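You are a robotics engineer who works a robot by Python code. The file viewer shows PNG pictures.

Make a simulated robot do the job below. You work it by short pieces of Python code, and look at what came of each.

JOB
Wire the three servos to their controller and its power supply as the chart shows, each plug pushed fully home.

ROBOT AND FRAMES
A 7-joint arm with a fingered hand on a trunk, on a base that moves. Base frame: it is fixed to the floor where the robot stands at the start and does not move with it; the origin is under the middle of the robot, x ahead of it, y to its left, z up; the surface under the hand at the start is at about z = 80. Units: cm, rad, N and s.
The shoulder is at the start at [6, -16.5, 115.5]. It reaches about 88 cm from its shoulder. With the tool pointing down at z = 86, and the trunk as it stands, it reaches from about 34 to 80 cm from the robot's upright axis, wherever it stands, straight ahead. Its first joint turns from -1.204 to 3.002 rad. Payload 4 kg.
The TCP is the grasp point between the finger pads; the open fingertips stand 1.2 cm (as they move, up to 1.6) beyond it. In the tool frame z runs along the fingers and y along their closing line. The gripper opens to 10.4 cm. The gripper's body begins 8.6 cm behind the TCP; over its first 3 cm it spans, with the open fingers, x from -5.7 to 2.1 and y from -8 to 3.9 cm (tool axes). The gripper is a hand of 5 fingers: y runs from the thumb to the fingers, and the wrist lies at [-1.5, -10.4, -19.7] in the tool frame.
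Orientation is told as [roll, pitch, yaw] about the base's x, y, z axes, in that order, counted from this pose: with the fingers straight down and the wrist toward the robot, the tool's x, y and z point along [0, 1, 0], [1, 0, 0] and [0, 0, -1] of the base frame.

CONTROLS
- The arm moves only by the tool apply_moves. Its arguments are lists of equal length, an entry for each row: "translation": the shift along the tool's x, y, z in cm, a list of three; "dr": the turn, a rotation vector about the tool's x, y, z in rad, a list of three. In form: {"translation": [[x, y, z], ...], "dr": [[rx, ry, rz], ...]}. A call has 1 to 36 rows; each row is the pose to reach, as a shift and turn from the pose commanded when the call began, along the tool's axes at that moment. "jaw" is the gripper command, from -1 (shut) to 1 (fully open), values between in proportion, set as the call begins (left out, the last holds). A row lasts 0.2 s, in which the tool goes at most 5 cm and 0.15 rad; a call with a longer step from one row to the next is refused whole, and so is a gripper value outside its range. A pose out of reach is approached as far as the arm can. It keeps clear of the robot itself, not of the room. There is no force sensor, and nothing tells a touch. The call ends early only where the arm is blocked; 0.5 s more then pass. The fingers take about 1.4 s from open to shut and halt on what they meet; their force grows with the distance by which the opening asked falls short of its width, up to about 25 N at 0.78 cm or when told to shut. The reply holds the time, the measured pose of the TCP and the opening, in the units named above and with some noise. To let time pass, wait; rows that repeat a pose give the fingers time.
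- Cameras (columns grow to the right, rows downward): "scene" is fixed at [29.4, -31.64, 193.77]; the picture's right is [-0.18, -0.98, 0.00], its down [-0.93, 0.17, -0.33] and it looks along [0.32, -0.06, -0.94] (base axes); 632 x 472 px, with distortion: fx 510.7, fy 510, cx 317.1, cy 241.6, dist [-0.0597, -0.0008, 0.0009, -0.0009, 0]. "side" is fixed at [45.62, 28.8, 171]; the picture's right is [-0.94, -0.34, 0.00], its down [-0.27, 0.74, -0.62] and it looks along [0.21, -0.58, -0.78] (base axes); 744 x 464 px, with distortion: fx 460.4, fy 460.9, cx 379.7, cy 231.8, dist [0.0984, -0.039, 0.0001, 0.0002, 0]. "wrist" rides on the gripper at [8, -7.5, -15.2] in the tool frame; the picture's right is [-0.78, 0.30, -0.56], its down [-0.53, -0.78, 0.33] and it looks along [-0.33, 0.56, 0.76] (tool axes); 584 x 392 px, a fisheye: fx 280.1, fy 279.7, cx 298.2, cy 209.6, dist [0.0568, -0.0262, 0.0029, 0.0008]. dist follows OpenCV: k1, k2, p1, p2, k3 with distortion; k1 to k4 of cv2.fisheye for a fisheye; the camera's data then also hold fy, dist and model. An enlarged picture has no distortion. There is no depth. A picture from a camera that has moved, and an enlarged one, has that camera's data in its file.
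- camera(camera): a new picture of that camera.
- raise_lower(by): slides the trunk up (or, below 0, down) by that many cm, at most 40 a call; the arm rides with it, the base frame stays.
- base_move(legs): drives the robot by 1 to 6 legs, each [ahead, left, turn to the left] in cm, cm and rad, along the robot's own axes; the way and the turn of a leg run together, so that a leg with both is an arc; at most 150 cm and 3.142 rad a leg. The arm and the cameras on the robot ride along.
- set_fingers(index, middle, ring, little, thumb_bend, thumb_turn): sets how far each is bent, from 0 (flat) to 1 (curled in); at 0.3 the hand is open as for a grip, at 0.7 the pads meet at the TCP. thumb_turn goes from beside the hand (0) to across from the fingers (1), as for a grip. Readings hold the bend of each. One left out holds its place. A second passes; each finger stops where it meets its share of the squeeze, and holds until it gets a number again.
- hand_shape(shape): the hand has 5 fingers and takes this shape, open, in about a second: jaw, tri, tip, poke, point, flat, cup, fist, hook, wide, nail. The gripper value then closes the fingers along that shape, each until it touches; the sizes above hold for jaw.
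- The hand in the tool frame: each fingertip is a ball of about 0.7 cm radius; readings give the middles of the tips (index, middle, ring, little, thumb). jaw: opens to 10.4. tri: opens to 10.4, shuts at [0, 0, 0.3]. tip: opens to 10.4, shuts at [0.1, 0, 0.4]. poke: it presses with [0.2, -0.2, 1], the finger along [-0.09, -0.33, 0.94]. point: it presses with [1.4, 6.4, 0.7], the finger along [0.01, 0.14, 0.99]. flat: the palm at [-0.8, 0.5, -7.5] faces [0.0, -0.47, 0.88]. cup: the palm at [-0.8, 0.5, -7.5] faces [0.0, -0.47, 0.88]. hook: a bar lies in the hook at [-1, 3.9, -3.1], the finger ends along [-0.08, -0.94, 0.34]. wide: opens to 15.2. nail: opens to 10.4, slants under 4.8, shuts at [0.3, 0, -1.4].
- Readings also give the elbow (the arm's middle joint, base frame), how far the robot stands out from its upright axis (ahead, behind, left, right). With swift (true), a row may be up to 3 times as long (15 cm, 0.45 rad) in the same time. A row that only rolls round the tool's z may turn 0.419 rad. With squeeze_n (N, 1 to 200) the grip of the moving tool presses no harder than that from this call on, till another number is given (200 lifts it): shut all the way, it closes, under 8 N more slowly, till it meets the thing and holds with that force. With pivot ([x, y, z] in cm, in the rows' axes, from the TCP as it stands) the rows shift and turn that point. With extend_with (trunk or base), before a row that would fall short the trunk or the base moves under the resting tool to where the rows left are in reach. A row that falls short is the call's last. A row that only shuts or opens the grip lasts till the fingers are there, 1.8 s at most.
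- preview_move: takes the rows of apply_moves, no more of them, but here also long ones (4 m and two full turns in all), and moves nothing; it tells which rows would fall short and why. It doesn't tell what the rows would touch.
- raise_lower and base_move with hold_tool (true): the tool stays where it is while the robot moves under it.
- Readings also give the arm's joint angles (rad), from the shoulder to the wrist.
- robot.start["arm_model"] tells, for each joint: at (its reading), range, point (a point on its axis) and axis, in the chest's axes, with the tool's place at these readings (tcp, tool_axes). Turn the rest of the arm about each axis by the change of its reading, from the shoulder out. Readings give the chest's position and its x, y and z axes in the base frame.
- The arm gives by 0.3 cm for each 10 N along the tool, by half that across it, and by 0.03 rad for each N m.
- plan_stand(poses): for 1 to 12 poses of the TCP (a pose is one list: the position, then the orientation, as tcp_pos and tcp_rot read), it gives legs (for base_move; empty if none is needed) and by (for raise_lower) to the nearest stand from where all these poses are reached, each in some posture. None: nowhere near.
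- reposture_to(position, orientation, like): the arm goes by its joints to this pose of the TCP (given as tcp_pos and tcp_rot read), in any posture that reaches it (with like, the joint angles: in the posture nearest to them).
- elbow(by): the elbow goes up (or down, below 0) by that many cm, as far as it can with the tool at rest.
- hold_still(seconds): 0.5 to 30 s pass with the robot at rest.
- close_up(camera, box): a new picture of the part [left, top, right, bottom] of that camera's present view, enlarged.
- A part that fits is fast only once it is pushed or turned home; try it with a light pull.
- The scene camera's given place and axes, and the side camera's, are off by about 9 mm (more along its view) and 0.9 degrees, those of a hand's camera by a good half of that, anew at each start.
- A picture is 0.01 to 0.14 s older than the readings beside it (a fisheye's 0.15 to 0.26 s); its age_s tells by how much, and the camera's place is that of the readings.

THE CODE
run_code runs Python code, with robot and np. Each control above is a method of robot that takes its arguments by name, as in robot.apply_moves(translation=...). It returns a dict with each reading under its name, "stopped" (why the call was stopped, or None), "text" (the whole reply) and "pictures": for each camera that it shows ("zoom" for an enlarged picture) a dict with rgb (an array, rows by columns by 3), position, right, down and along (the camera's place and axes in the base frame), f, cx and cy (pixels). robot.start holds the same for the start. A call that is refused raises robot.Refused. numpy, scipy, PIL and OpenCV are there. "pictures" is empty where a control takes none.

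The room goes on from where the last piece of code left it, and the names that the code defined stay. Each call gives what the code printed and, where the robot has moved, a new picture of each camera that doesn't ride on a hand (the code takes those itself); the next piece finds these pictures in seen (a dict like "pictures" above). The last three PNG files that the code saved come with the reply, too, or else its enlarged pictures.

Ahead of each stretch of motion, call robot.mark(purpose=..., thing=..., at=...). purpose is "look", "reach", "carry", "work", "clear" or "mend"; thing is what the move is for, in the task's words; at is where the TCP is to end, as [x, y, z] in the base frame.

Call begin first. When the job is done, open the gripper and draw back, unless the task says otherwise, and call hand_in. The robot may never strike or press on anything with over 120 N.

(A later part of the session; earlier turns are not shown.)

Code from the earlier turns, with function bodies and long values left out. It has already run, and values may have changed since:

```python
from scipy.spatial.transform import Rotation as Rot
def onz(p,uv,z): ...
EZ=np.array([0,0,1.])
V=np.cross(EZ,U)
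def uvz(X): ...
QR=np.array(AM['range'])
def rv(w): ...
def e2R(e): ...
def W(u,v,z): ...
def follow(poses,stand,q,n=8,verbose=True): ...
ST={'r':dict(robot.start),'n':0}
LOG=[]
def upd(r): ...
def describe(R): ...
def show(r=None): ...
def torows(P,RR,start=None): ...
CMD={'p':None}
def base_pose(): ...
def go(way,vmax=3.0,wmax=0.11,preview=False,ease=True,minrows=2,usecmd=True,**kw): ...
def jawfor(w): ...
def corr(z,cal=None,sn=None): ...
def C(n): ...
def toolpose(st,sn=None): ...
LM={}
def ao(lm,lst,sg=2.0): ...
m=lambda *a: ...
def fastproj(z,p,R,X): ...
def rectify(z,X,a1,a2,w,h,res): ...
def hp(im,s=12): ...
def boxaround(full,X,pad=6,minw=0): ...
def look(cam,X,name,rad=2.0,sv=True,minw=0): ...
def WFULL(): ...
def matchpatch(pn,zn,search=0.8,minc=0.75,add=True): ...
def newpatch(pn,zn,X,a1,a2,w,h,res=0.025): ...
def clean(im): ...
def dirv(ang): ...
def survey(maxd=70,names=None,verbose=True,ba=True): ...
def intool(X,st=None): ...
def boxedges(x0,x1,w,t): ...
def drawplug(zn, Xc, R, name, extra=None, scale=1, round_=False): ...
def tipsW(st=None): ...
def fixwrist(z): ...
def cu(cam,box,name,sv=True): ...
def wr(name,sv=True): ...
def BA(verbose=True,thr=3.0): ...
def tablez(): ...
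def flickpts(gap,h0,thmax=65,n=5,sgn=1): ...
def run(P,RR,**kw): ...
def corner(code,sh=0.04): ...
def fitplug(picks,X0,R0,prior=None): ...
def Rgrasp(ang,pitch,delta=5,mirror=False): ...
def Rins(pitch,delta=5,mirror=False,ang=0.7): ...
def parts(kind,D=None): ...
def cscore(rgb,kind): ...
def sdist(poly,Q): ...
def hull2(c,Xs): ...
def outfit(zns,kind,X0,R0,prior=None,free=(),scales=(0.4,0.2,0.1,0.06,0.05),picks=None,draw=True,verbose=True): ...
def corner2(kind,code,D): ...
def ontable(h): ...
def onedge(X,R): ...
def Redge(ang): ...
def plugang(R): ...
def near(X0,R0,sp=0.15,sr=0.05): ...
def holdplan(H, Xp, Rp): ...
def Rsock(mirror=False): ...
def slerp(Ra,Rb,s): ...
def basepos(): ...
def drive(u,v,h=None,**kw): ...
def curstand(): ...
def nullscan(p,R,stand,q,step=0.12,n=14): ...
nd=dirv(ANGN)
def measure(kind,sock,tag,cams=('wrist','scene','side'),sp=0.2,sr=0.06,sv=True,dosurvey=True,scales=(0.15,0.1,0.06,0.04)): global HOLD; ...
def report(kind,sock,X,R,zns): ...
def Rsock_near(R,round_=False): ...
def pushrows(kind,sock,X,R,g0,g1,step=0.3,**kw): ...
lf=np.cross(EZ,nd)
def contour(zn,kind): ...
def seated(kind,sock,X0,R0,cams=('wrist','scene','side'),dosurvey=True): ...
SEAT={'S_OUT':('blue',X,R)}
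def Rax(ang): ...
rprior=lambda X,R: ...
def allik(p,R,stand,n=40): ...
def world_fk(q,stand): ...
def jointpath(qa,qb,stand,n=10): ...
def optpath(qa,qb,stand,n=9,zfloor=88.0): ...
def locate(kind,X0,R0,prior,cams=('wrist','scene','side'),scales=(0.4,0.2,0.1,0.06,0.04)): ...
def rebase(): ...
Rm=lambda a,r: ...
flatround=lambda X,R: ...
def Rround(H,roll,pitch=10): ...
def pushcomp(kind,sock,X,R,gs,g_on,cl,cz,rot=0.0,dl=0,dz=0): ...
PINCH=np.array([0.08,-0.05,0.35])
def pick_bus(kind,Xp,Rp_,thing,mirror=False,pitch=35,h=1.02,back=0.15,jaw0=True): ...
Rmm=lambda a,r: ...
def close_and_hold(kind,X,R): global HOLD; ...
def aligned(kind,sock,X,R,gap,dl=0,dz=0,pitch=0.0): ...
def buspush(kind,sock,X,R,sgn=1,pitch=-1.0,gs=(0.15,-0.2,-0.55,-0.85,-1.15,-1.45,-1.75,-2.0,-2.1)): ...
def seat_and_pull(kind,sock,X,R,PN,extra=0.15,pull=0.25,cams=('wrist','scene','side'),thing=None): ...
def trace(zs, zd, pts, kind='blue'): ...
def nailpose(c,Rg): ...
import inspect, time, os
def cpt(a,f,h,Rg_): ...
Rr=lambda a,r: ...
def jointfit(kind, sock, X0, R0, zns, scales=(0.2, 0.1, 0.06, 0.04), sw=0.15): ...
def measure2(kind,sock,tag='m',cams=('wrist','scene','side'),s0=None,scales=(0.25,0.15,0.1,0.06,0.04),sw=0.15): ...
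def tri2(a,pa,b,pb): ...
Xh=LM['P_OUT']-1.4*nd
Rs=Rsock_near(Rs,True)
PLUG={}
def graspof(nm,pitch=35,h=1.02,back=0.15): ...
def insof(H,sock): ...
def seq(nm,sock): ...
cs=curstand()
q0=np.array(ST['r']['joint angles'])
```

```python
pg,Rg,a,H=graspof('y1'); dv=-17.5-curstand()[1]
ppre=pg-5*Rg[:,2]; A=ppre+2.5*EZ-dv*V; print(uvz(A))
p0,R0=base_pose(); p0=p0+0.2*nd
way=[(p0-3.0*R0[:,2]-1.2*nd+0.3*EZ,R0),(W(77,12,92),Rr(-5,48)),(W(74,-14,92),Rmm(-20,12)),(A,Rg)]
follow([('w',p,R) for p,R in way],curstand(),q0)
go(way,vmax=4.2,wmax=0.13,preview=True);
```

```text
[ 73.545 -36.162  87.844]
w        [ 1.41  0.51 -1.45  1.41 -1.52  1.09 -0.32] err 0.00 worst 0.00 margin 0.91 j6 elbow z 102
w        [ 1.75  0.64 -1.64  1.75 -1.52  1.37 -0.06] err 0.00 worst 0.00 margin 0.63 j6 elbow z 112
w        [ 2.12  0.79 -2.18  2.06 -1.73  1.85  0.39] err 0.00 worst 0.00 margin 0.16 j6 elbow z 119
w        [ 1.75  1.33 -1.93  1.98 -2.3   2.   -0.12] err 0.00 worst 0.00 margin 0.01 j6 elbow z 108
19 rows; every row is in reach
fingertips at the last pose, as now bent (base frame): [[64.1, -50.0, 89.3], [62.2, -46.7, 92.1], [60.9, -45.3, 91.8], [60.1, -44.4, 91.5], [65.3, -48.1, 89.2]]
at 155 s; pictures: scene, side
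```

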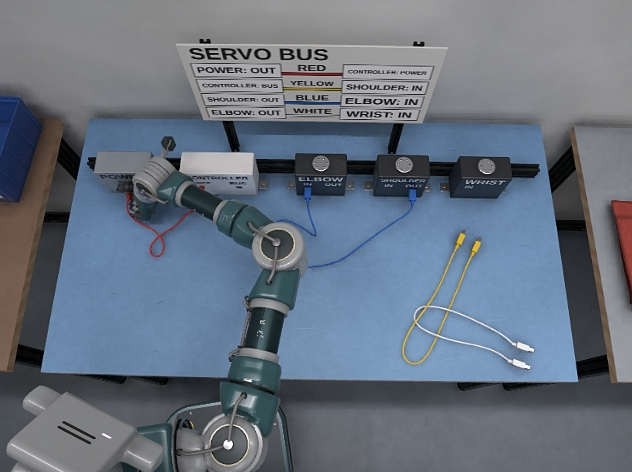

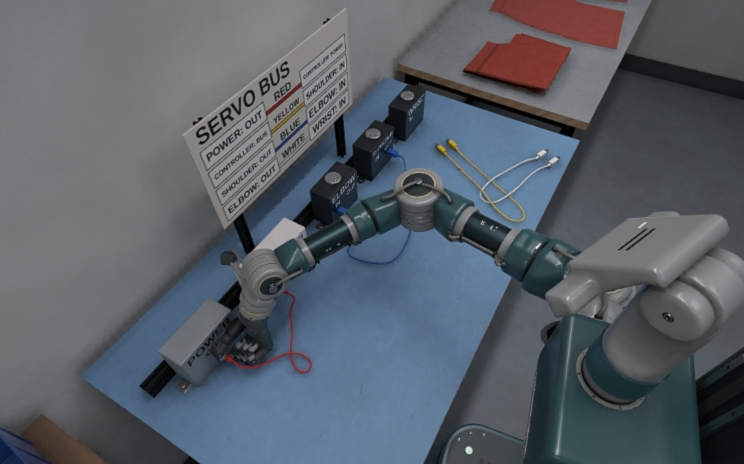

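```python
robot.mark(purpose='clear',thing='red cable plug in POWER OUT',at=way[0][0].tolist())
run(np.array([p0]),np.array([R0]),jaw=jawfor(2.6),squeeze_n=25)
robot.mark(purpose='reach',thing='first plug of the yellow cable',at=pg.tolist())
go(way,vmax=4.2,wmax=0.13,jaw=jawfor(8))
r=upd(robot.hand_shape(shape='tip')); show(r)
drive(21.0,-17.5)
time.sleep(0.6); survey()
X,R=seated('red','P_OUT',Xh,Rs,cams=('scene','side'))
```

```text
1 rows; off [-0.175 -0.042 -0.115] rot [-0.003 -0.005 -0.   ]
t 155.9 stopped None uvz [84.773 22.616 83.74 ] ang -12.3 pitch -1.6 roll 67.2 w 1.01 q [1.513, 0.415, -1.649, 1.288, -1.393, 0.965, -0.354] chest [ 21.079   2.894 106.91 ]
  tips [[0.31, 1.11, -1.31], [-0.82, -0.21, -5.71], [-2.51, -0.48, -6.58], [-3.7, -0.56, -7.16], [0.2, -1.44, -1.55]] bend [0.74, 1.0, 1.0, 1.0, 0.5, 1.0]
19 rows; off [-0.336  0.038 -0.104] rot [-0.002 -0.004 -0.001]
t 160.2 stopped None uvz [ 73.209 -36.124  87.74 ] ang -26.7 pitch 35.2 roll -4.1 w 8.02 q [2.084, 1.281, -2.304, 2.005, -2.213, 1.941, -0.038] chest [ 21.067   2.698 106.7  ]
  tips [[0.07, 4.76, 0.36], [-0.9, -0.49, -4.8], [-2.49, -0.63, -5.66], [-3.61, -0.81, -6.18], [-0.02, -4.81, 0.23]] bend [0.39, 0.93, 0.95, 0.96, 0.4, 0.99]
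t 161.1 stopped None uvz [ 73.205 -36.104  87.76 ] ang -26.7 pitch 35.3 roll -4.1 w 9.17 q [2.086, 1.281, -2.304, 2.007, -2.213, 1.941, -0.037] chest [ 21.057   2.696 106.7  ]
  tips [[0.04, 5.81, 0.15], [-0.9, -0.49, -4.8], [-2.49, -0.63, -5.66], [-3.61, -0.81, -6.18], [0.02, -6.02, 0.02]] bend [0.31, 0.93, 0.95, 0.96, 0.34, 0.97]
t 163.5 stopped None uvz [ 73.53  -56.356  87.79 ] ang -26.8 pitch 35.1 roll -4.0 w 9.19 q [2.086, 1.281, -2.304, 2.005, -2.213, 1.941, -0.037] chest [ 21.372 -17.608 106.74 ]
  tips [[0.04, 5.81, 0.15], [-0.9, -0.49, -4.8], [-2.49, -0.63, -5.66], [-3.61, -0.81, -6.18], [-0.01, -6.03, 0.21]] bend [0.31, 0.93, 0.95, 0.96, 0.33, 0.97]
[17.53, -20.68, -0.004] [ 21.209 -16.886   0.   ]
[('L_W_IN', 0.18, 0.18, 0.99), ('T_W_IN', 0.19, 0.17, 0.98), ('G74_-72', 0.0, 0.12, 0.95)]
obs 472 rms 0.25 wrist [ 0.09  -0.115 -1.557 -0.006  0.009  0.001] sd [0.02  0.025 0.032] state [ 0.103  0.046  0.014 -0.002 -0.     0.   ] table z 80.00 outliers []
plug [85.345 21.172 84.487] ang 1.7 pitch -0.3 wide tilt 68.7 {'sc84_P_OUT': (132, 0.005), 'si84_P_OUT': (91, 0.004)} sd [0.012 0.005 0.015 0.081 0.015 0.003] {}
nose-socket (in,left,up) [ 0.95   0.025 -0.012] front [ 0.031  0.005 -0.007]
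at 166 s; pictures: scene, side, m.png
```

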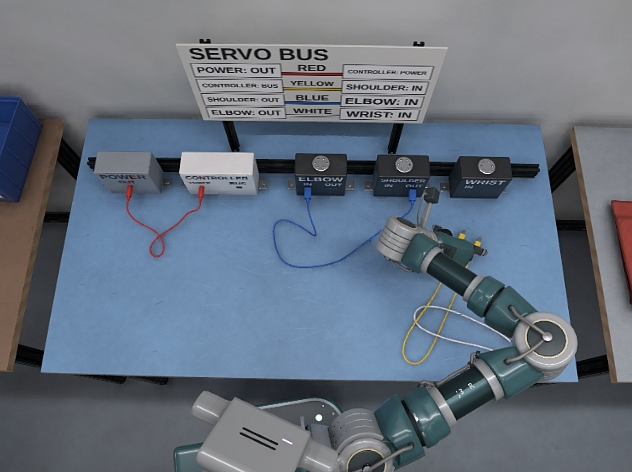

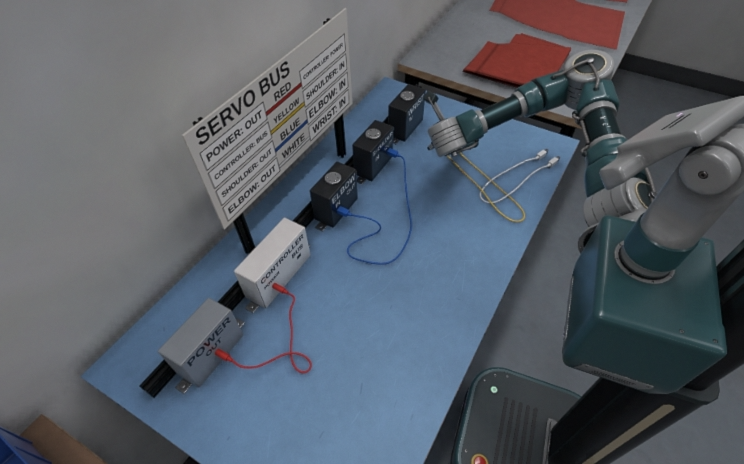

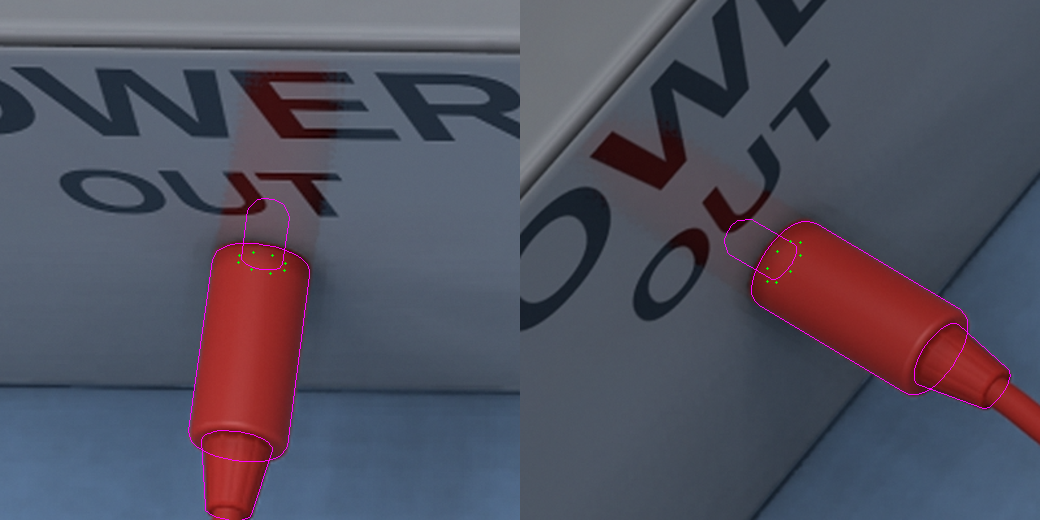

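```python
SEAT['P_OUT']=('red',X,R)
kind,Xp,Rp_=PLUG['y1']
X,R=locate('yellow',Xp,Rp_,onedge,cams=('wrist',),scales=(0.3,0.2,0.1,0.06,0.04)); print(uvz(X-Xp))
rebase(); pg,Rg,a,H=graspof('y1'); pg=pg+0.08*dirv(a+90)
robot.mark(purpose='reach',thing='first plug of the yellow cable',at=pg.tolist())
go([(pg-4.0*Rg[:,2]+0.9*EZ,Rg),(pg-2.0*Rg[:,2]+0.3*EZ,Rg),(pg,Rg)],vmax=0.75,jaw=jawfor(2.3))
time.sleep(0.6); survey(verbose=False)
X,R=locate('yellow',Xp,Rp_,onedge,scales=(0.3,0.2,0.1,0.06,0.04)); print('tips in plug',(tipsW()[[0,4]]-X)@R)
look('wrist',X-2*dirv(a+90),'w_c',5)
```

```text
plug [ 76.271 -58.39   80.828] ang -26.5 pitch 0.0 wide tilt 89.9 {'wr84_loc': (264, 0.003)} sd [0.012 0.02  0.039 0.014 0.015 0.009] {}
[-0.015  0.035  0.044]
13 rows; off [ 0.057  0.021 -0.015] rot [-0.002 -0.004 -0.001]
t 171.4 stopped None uvz [ 75.997 -58.162  81.25 ] ang -26.7 pitch 35.3 roll -4.0 w 2.33 q [1.862, 1.241, -2.246, 1.861, -2.283, 1.789, -0.005] chest [ 21.341 -17.451 106.38 ]
  tips [[0.08, 1.82, 0.42], [-0.9, -0.39, -4.67], [-2.52, -0.62, -5.53], [-3.61, -0.81, -6.18], [0.08, -1.89, 0.24]] bend [0.61, 0.93, 0.95, 0.96, 0.62, 1.0]
plug [ 76.291 -58.407  80.783] ang -26.5 pitch -0.3 wide tilt 90.2 {'wr85_loc': (111, 0.005), 'sc85_loc': (48, 0.007), 'si85_loc': (0, None)} sd [0.009 0.013 0.019 0.016 0.015 0.009] {}
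tips in plug [[-0.214  0.411  1.751]
 [-0.117  0.29  -1.96 ]]
at 171 s; pictures: scene, side, fit.png, w_c.png
```

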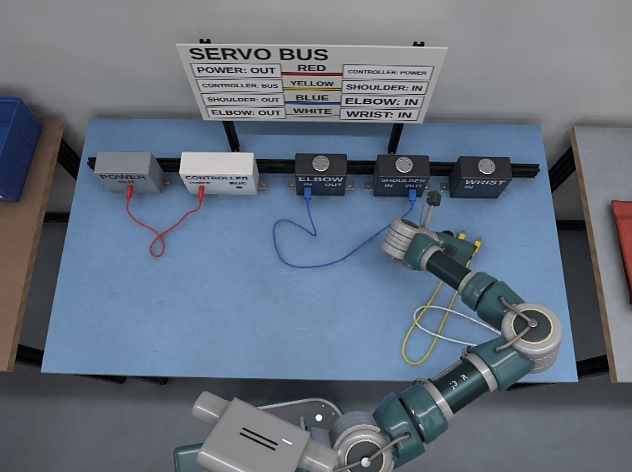

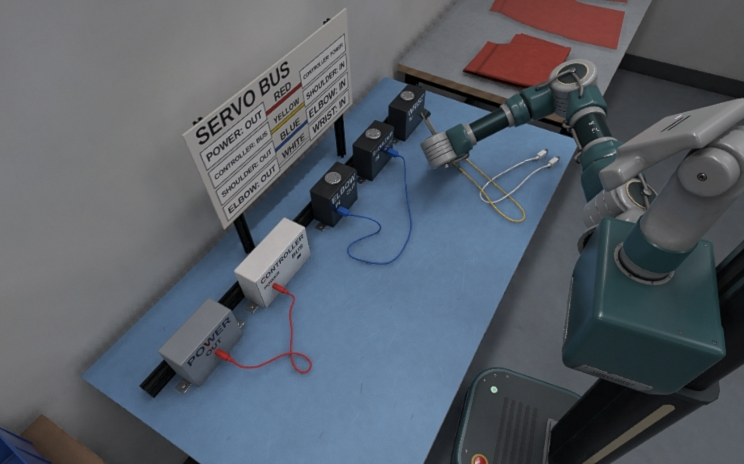

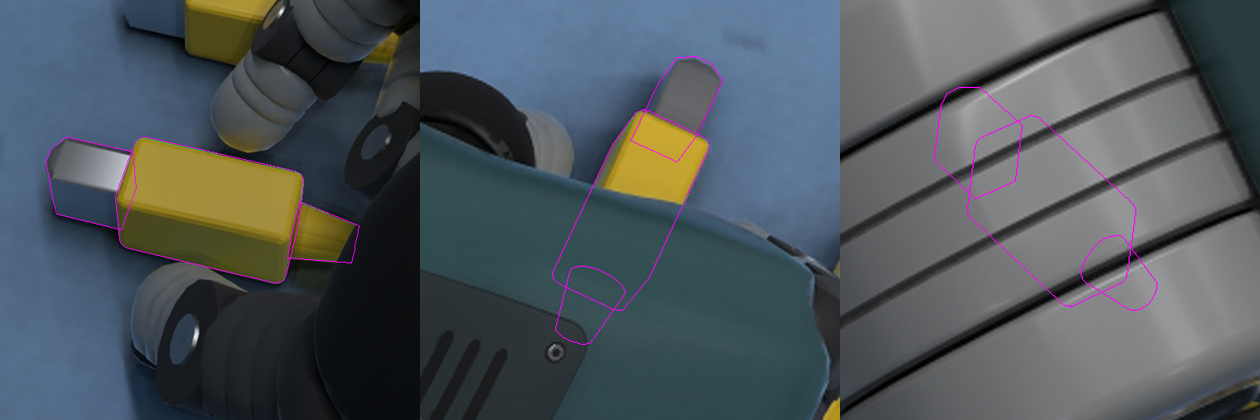

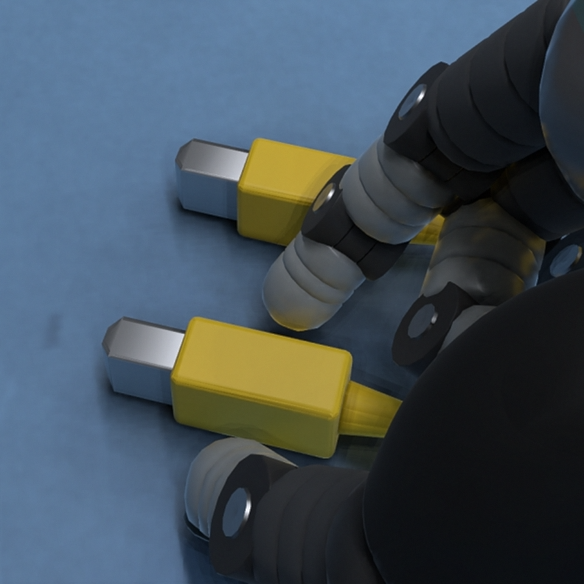

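```python
p0,R0=base_pose(); CMD['p']=(p0,R0)
run(np.array([p0-0.12*EZ-0.05*dirv(a+90)]),np.array([R0]),jaw=-1,squeeze_n=25)
time.sleep(0.8); survey(verbose=False)
X,R=locate('yellow',X,R,near(X,R,0.3,0.1),cams=('wrist','scene'),scales=(0.3,0.2,0.1,0.06,0.04)); print('tips in plug',(tipsW()[[0,4]]-X)@R)
HOLD=(intool(X),toolpose(ST['n'])[1].T@R); print(HOLD)
look('scene',W(79,-43,82),'s_b',9); look('side',W(79,-43,82),'d_b',9)
```

```text
1 rows; off [ 0.126 -0.118  0.165] rot [-0.001 -0.006  0.001]
t 172.0 stopped None uvz [ 76.044 -58.346  81.31 ] ang -26.7 pitch 35.3 roll -3.9 w 1.37 q [1.861, 1.243, -2.246, 1.859, -2.285, 1.785, -0.003] chest [ 21.359 -17.438 106.37 ]
  tips [[-0.02, 1.38, 0.43], [-0.9, -0.39, -4.67], [-2.52, -0.62, -5.53], [-3.61, -0.81, -6.18], [0.08, -1.43, 0.32]] bend [0.64, 0.93, 0.95, 0.96, 0.66, 1.0]
plug [ 76.272 -58.409  80.806] ang -26.6 pitch -0.7 wide tilt 90.4 {'wr86_loc': (98, 0.004), 'sc86_loc': (48, 0.005)} sd [0.01  0.024 0.032 0.031 0.021 0.016] {}
tips in plug [[-0.146  0.237  1.296]
 [ 0.013  0.178 -1.513]]
(array([-0.039,  0.065,  0.591]), array([[ 0.808,  0.589, -0.002],
       [-0.051,  0.073,  0.996],
       [ 0.587, -0.805,  0.089]]))
at 172 s; pictures: scene, side, fit.png, s_b.png, d_b.png
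```

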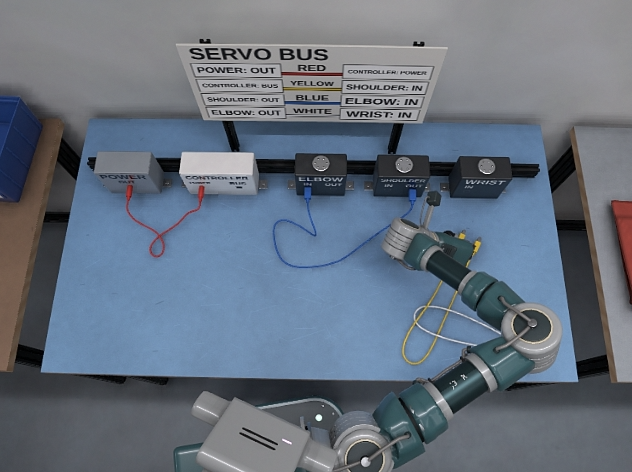

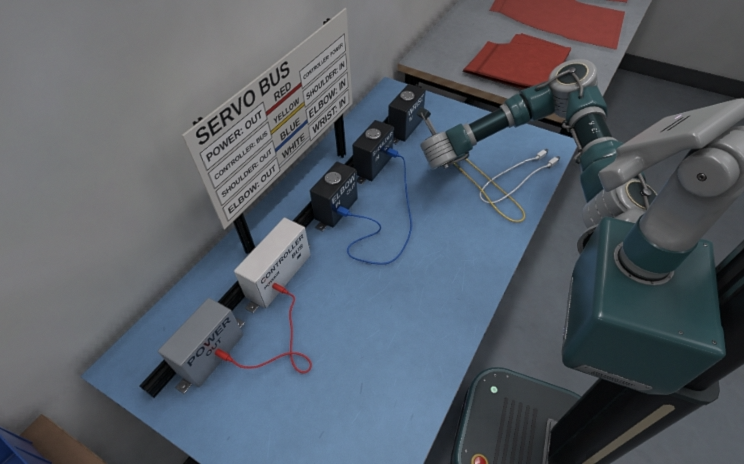

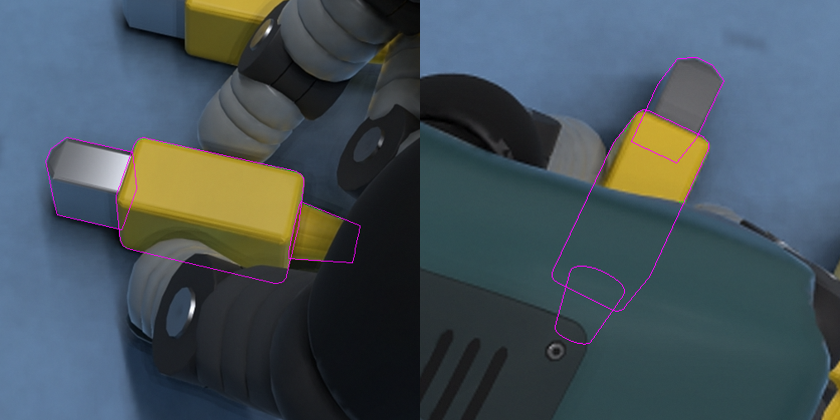

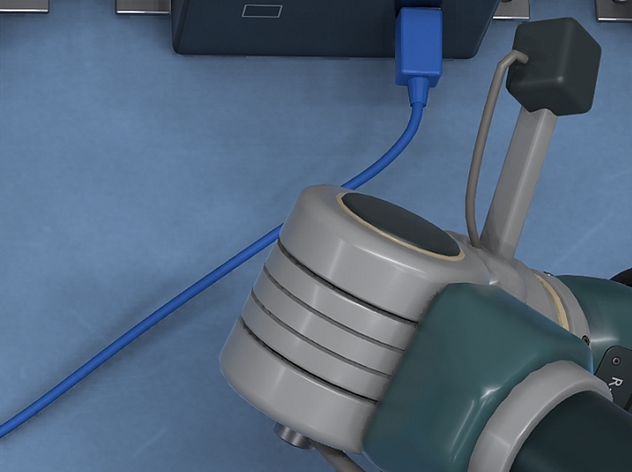

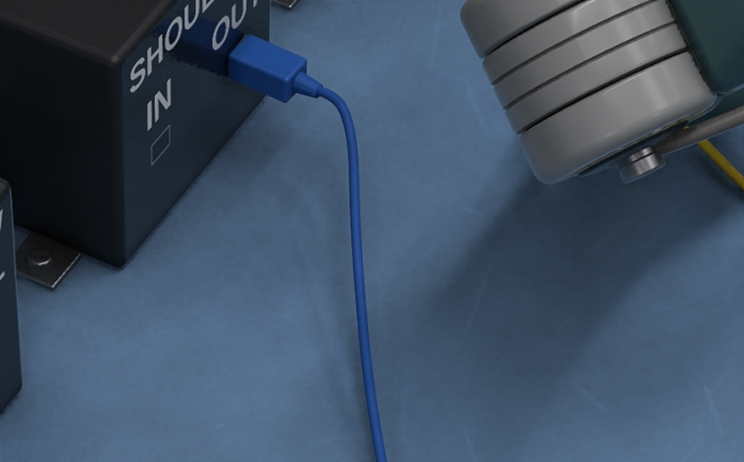

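```python
print(trace('s_b','d_b',[(416,115),(408,138),(385,162),(355,181),(270,238),(200,286),(120,342),(40,402)]))
rebase(); p0,R0=base_pose()
pi,Ri=holdplan(HOLD,LM['S_IN']-1.4*nd,Rsock()); pre=pi-3.1*nd+0.4*EZ; print(uvz(pi))
way=[(p0+3*EZ-0.5*Rg[:,2],R0),(W(74,-52,88.5),Rmm(-12,18)),(W(75,-44,89),Rmm(-2,60)),(pi-7.2*nd+1.6*EZ+0.3*lf,Ri),(pre,Ri)]
follow([('w',p,R) for p,R in way],curstand(),np.array(ST['r']['joint angles']))
go(way+[(pi+0.7*nd,Ri)],vmax=2.5,wmax=0.12,preview=True);
```

```text
[[ 83.019 -46.479  84.6  ]
 [ 82.136 -46.173  84.45 ]
 [ 81.349 -45.367  83.95 ]
 [ 80.61  -44.241  83.8  ]
 [ 78.68  -41.159  82.65 ]
 [ 76.979 -38.584  81.85 ]
 [ 74.904 -35.611  81.15 ]
 [ 72.786 -32.66    0.   ]]
[ 85.528 -41.294  84.587]
w        [ 1.64  1.31 -1.88  1.88 -2.35  1.91 -0.14] err 0.00 worst 0.00 margin 0.10 j6 elbow z 107
w        [ 1.39  1.51 -1.4   2.14 -2.23  1.74 -0.28] err 0.00 worst 0.00 margin 0.27 j6 elbow z 106
w        [ 0.85  1.71 -0.91  2.07 -1.62  1.   -0.44] err 0.00 worst 0.00 margin 0.45 j4 elbow z 109
w        [ 0.63  1.63 -0.92  1.82 -0.9   0.64 -0.98] err 0.00 worst 0.00 margin 0.69 j4 elbow z 108
w        [ 0.59  1.48 -0.8   1.66 -1.01  0.75 -0.94] err 0.00 worst 0.00 margin 0.85 j4 elbow z 103
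22 rows; every row is in reach
fingertips at the last pose, as now bent (base frame): [[76.7, -57.1, 83.0], [72.4, -59.8, 85.2], [70.8, -59.1, 85.5], [69.5, -58.8, 85.7], [77.0, -57.0, 85.6]]
at 172 s; pictures: scene, side
```

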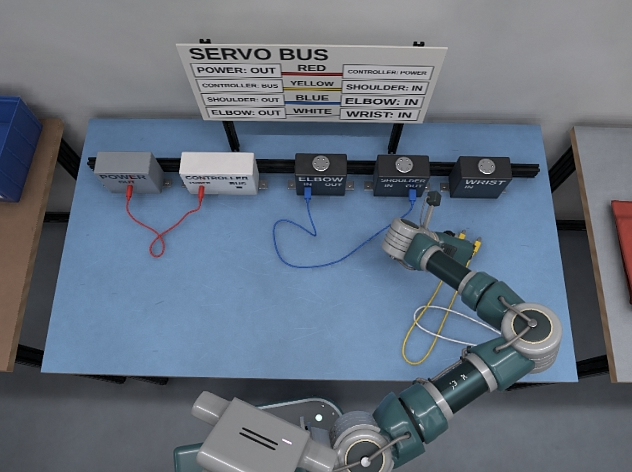

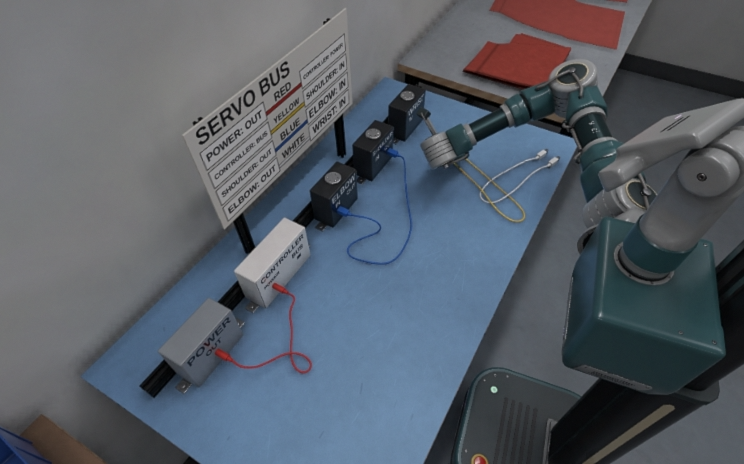

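```python
way=[(p0+3*EZ-0.5*Rg[:,2],R0),(W(74.5,-52,89),Rmm(-12,18)),(W(77,-44.5,90.5),Rmm(-2,62)),(pi-4.3*nd+4.0*EZ+0.2*lf,Ri),(pre,Ri)]
robot.mark(purpose='carry',thing='yellow cable plug to SHOULDER IN',at=pi.tolist())
go(way,vmax=2.2,wmax=0.12)
time.sleep(0.6)
look('scene',W(82,-43,83),'s_b',7); look('wrist',W(83,-44,83),'w_b',6)
X,R,zns=measure('yellow','S_IN','m',sp=0.3,sr=0.15,scales=(0.3,0.2,0.1,0.06,0.04)); os.remove('fit.png')
```

```text
20 rows; off [-0.097 -0.156 -0.347] rot [-0.     0.004 -0.002]
t 177.1 stopped None uvz [ 82.33  -41.476  84.64 ] ang -35.8 pitch -0.0 roll 84.7 w 1.03 q [1.834, 1.497, -2.128, 1.682, -0.874, 0.66, -1.011] chest [ 21.211 -17.62  106.41 ]
  tips [[0.2, 1.24, 0.39], [-0.8, -0.22, -5.93], [-2.53, -0.45, -6.58], [-3.66, -0.6, -7.07], [0.1, -1.01, 0.31]] bend [0.66, 1.0, 1.0, 1.0, 0.67, 1.0]
plug [ 82.654 -40.941  84.507] ang -1.1 pitch 3.1 wide tilt 173.6 {'wr87_m': (108, 0.006), 'sc87_m': (130, 0.006), 'si87_m': (92, 0.009)} sd [0.007 0.004 0.005 0.01  0.005 0.003] {}
in hand [-0.021  0.145  0.57 ] shift [ 0.018  0.08  -0.021] turn [-6.435  3.245  1.684] state [ 0.03   0.068  0.064  0.001 -0.    -0.   ]
nose-socket (in,left,up) [-1.888 -0.193  0.18 ] front [-3.186 -0.156  0.11 ]
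at 177 s; pictures: scene, side, s_b.png, w_b.png, m.png
```

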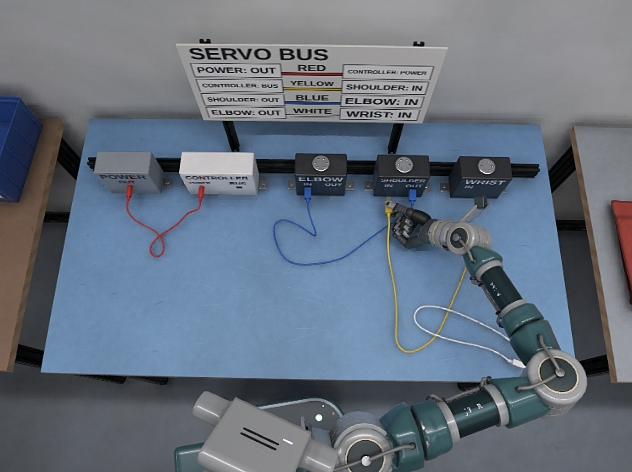

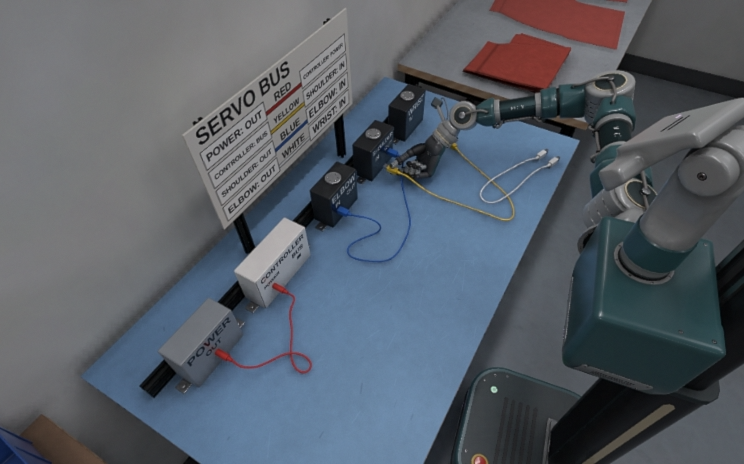

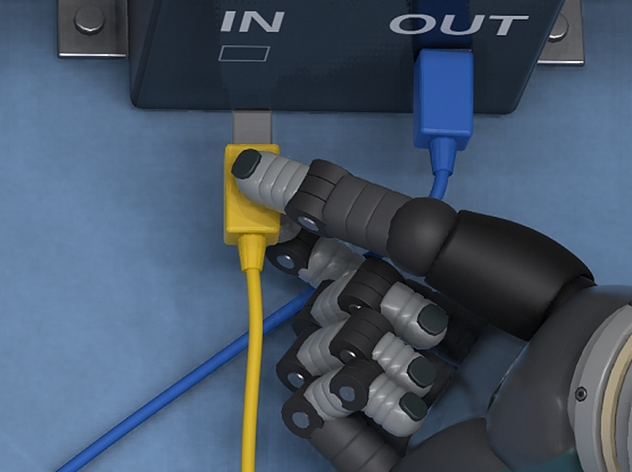

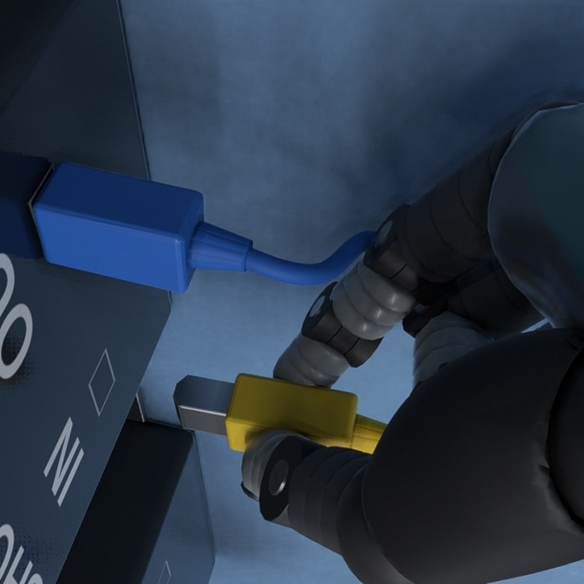

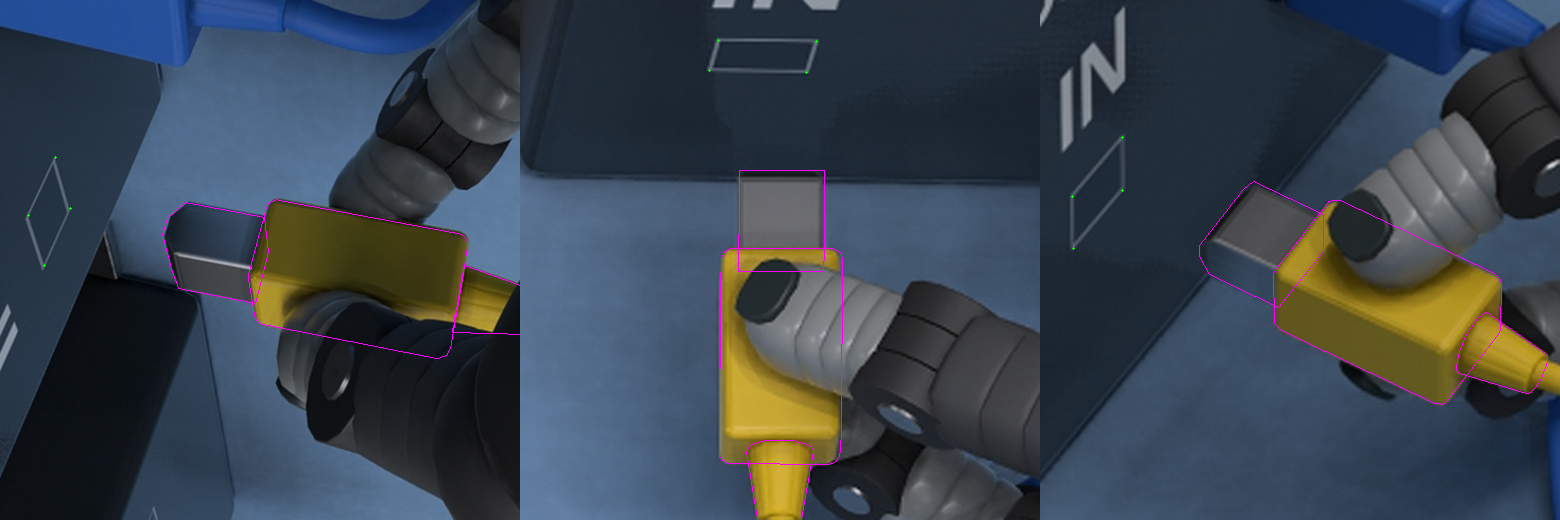

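```python
p,Rt=toolpose(ST['n']); c=C('w_b')
for nm,q in (('PIP',(386,232)),('DIP',(318,306))):
    d=c['along']+c['right']*(q[0]-c['cx'])/c['f']+c['down']*(q[1]-c['cy'])/c['f']
    for xt in (0.95,1.15):
        t=(xt-(c['position']-p)@Rt[:,0])/(d@Rt[:,0]); Xq=c['position']+t*d; print(nm,xt,intool(Xq),uvz(Xq))
look('side',W(81,-43,82),'d_b',5)
```

```text
PIP 0.95 [ 0.95   3.623 -2.684] [ 81.358 -44.394  81.341]
PIP 1.15 [ 1.15   3.313 -3.044] [ 81.328 -44.779  81.683]
DIP 0.95 [ 0.95   2.331 -0.728] [ 82.567 -42.718  82.448]
DIP 1.15 [ 1.15   2.054 -1.139] [ 82.505 -43.147  82.761]
at 177 s; pictures: d_b.png
```

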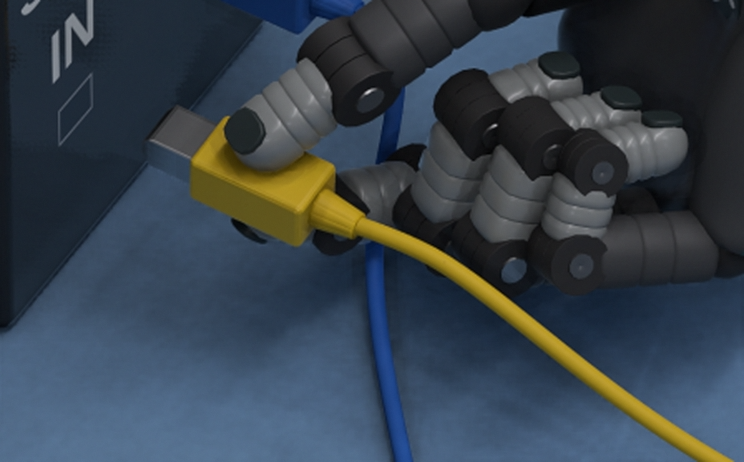

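```python
def partroll(R,keep_deg):
    e=Rot.from_matrix(Rsock_near(R,False)@R.T).as_rotvec()@nd; k=np.sign(e)*min(abs(e),np.radians(keep_deg)); return rv(R[:,0]*k)@R
HOLD=(intool(X),toolpose(ST['n'])[1].T@R)
pa,Ra=aligned('yellow','S_IN',X,partroll(R,2.0),0.3,pitch=-1.0); print(describe(Ra))
robot.mark(purpose='work',thing='yellow cable plug into SHOULDER IN',at=aligned('yellow','S_IN',X,R,-1.3)[0].tolist())
go([(pa,Ra)],vmax=0.7,wmax=0.04)
time.sleep(0.6)
look('wrist',W(84,-44,83),'w_b',6)
X,R,zns=measure('yellow','S_IN','m'); os.remove('fit.png')
```

```text
ang -33.9 pitch -5.7 roll 83.1
6 rows; off [-0.146 -0.033 -0.103] rot [-0.005  0.008 -0.001]
t 178.4 stopped None uvz [ 83.91  -41.265  84.88 ] ang -34.0 pitch -5.9 roll 82.7 w 1.03 q [1.785, 1.415, -2.114, 1.548, -0.668, 0.752, -1.129] chest [ 21.374 -17.669 106.85 ]
  tips [[0.2, 1.24, 0.39], [-0.8, -0.22, -5.93], [-2.53, -0.45, -6.58], [-3.66, -0.6, -7.07], [0.1, -1.01, 0.31]] bend [0.66, 1.0, 1.0, 1.0, 0.67, 1.0]
plug [ 84.118 -40.75   84.679] ang 0.7 pitch -0.7 wide tilt 176.4 {'wr88_m': (92, 0.008), 'sc88_m': (58, 0.009), 'si88_m': (91, 0.008)} sd [0.007 0.005 0.005 0.012 0.004 0.003] {}
in hand [0.083 0.118 0.558] shift [ 0.104 -0.027 -0.012] turn [-1.26   0.417 -0.142] state [-0.131  0.126 -0.034 -0.001 -0.001  0.   ]
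nose-socket (in,left,up) [-0.42   0.074  0.175] front [-1.72   0.069  0.19 ]
at 178 s; pictures: scene, side, w_b.png, m.png
```

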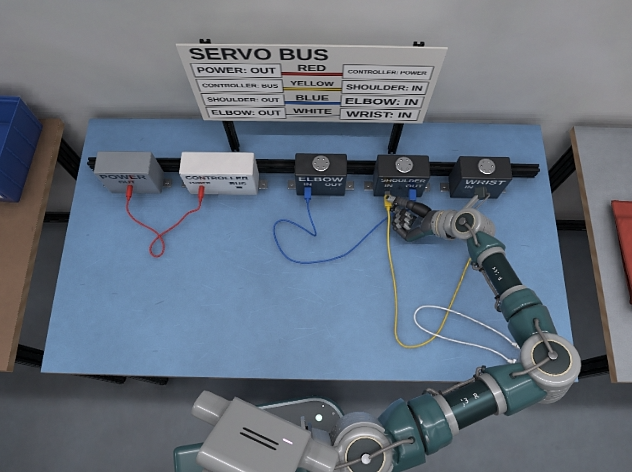

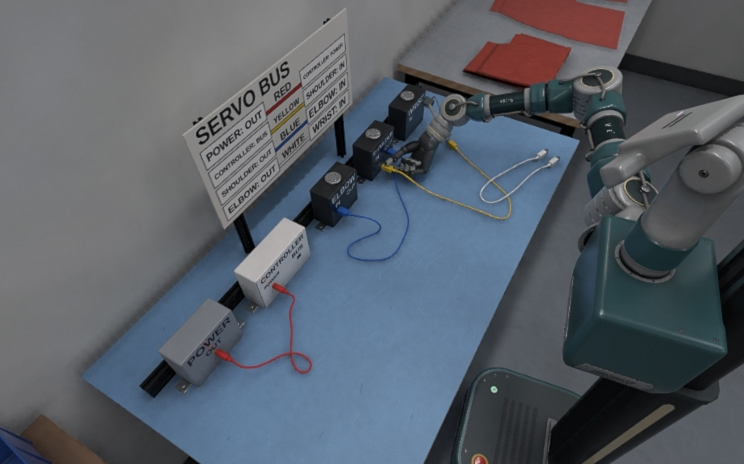

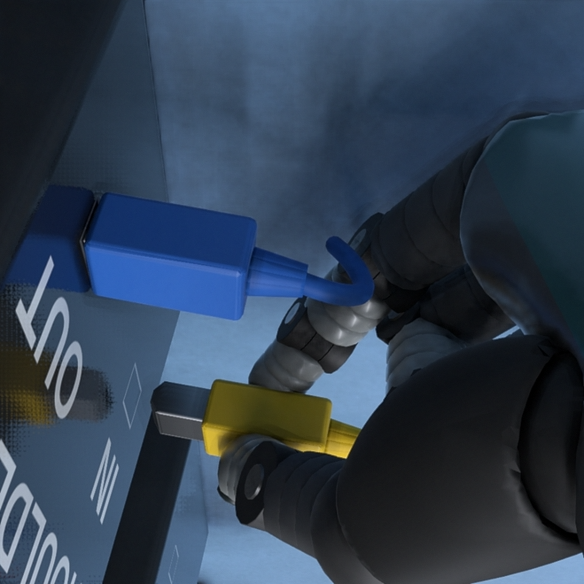

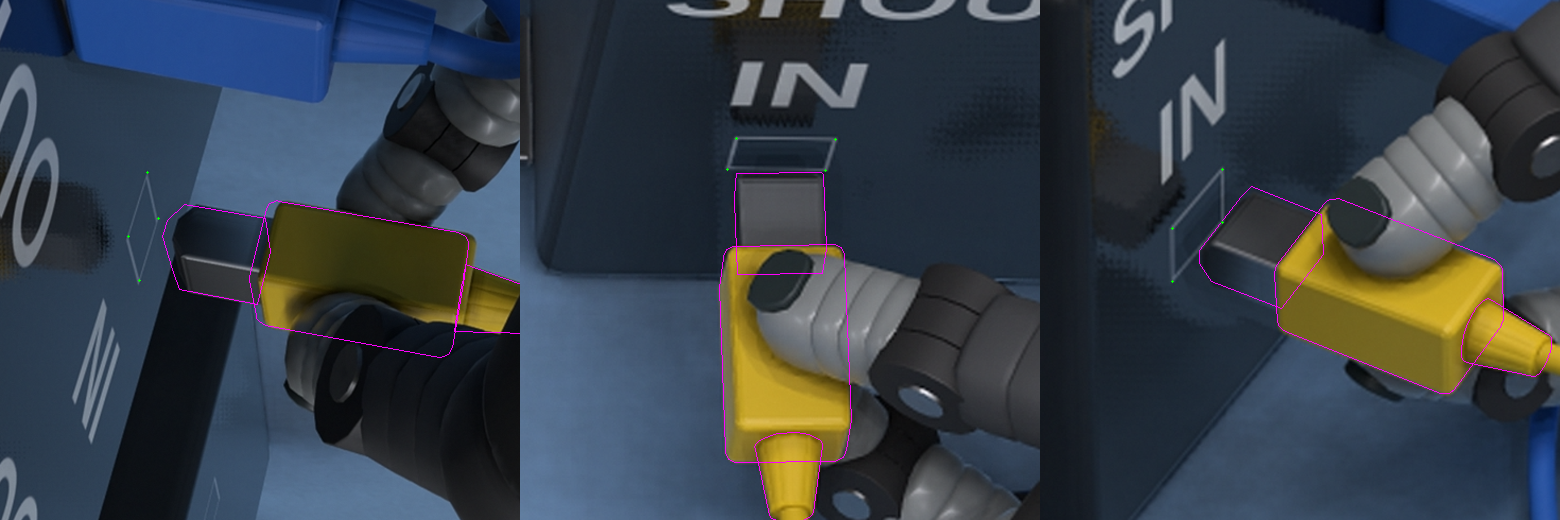

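```python
X,R=jointfit('yellow','S_IN',X,R,zns,scales=(0.15,0.1,0.06,0.04),sw=0.1)
HOLD=(intool(X),toolpose(ST['n'])[1].T@R)
P,RR=buspush('yellow','S_IN',X,partroll(R,1.0)); PN=aligned('yellow','S_IN',X,partroll(R,1.0),-1.3,pitch=-1.0)
for k in (0,-1): print(uvz(P[k]),describe(RR[k]),'cam',uvz(P[k]+RR[k]@np.array([8,-7.5,-15.2])))
for i in (24,55): p,Rt=toolpose(i); print(i,uvz(p+Rt@np.array([8,-7.5,-15.2])))
print({k:uvz(v).round(1).tolist() for k,v in LM.items() if 'W_' in k or 'T_' in k})
```

```text
plug [ 84.131 -40.768  84.645] ang 0.5 pitch -0.8 tilt 177.3 {'wr88_m': (104, 0.006), 'sc88_m': (58, 0.005), 'si88_m': (90, 0.007)} sd [0.007 0.008 0.012 0.013 0.004 0.003 0.021 0.071 0.037] hand offset [-0.048  0.031 -0.055]
in hand [-0.02   0.141  0.55 ]
nose-socket (in,left,up) [-0.409  0.049  0.135] front [-1.708  0.048  0.154]
[ 84.315 -41.286  84.843] ang -33.8 pitch -6.9 roll 82.7 cam [ 83.453 -58.597  91.976]
[ 86.569 -40.991  85.129] ang -34.0 pitch -8.7 roll 80.6 cam [ 85.982 -58.3    92.296]
24 [ 84.63  -63.775  92.71 ]
55 [ 84.043 -38.537  93.735]
{'W_IN': [87.4, -59.8, 84.5], 'T_P_OUT': [86.8, 21.3, 89.1], 'T_C_POW': [86.9, 3.7, 89.1], 'T_C_BUS': [87.0, -5.3, 89.1], 'T_E_IN': [87.1, -21.8, 89.1], 'T_E_OUT': [87.2, -27.8, 89.1], 'T_S_IN': [87.3, -40.8, 89.1], 'T_S_OUT': [87.3, -46.8, 89.1], 'L_W_IN': [87.4, -59.8, 86.7], 'T_W_IN': [87.4, -59.8, 89.1]}
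at 178 s; pictures: m.png
```

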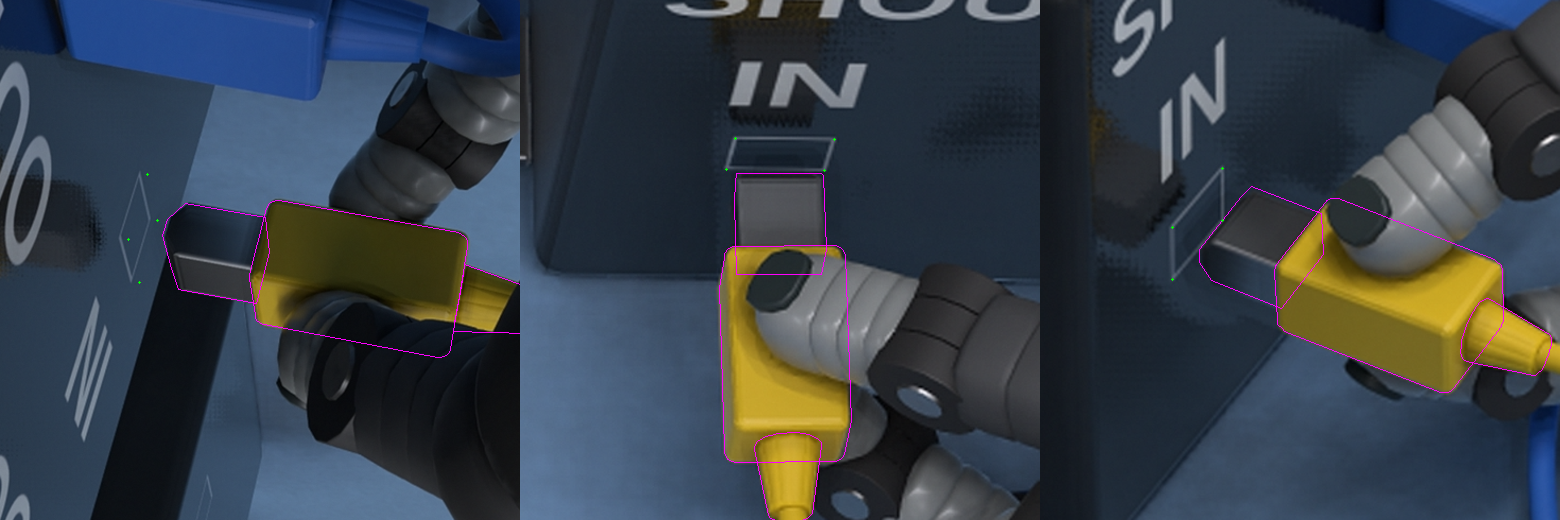

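```python
Rk=partroll(R,1.5)
P,RR=buspush('yellow','S_IN',X,Rk,pitch=-0.7); PN=aligned('yellow','S_IN',X,Rk,-1.3,pitch=-0.7)
run(P,RR); time.sleep(0.6)
look('wrist',W(84,-44,83),'w_b',6)
X,R=seated('yellow','S_IN',LM['S_IN']-1.55*nd,Rsock()); print(intool(X))
```

```text
9 rows; off [-0.818 -0.25  -0.619] rot [0.003 0.014 0.002]
t 180.5 stopped None uvz [ 85.749 -41.238  84.5  ] ang -33.9 pitch -8.9 roll 80.1 w 0.9 q [1.744, 1.337, -2.094, 1.433, -0.578, 0.81, -1.157] chest [ 21.141 -17.573 106.75 ]
  tips [[0.11, 1.17, 0.31], [-0.8, -0.22, -5.93], [-2.53, -0.45, -6.58], [-3.66, -0.6, -7.07], [-0.35, -0.82, 0.13]] bend [0.65, 1.0, 1.0, 1.0, 0.68, 1.0]
plug [ 85.414 -40.78   84.295] ang -1.1 pitch 3.3 wide tilt -175.5 {'wr89_S_IN': (66, 0.006), 'sc89_S_IN': (78, 0.018), 'si89_S_IN': (72, 0.007)} sd [0.01  0.005 0.005 0.015 0.006 0.005] {}
nose-socket (in,left,up) [ 0.869 -0.052 -0.022] front [-0.428 -0.016 -0.096]
[-0.496  0.269  0.214]
at 181 s; pictures: scene, side, w_b.png, m.png
```

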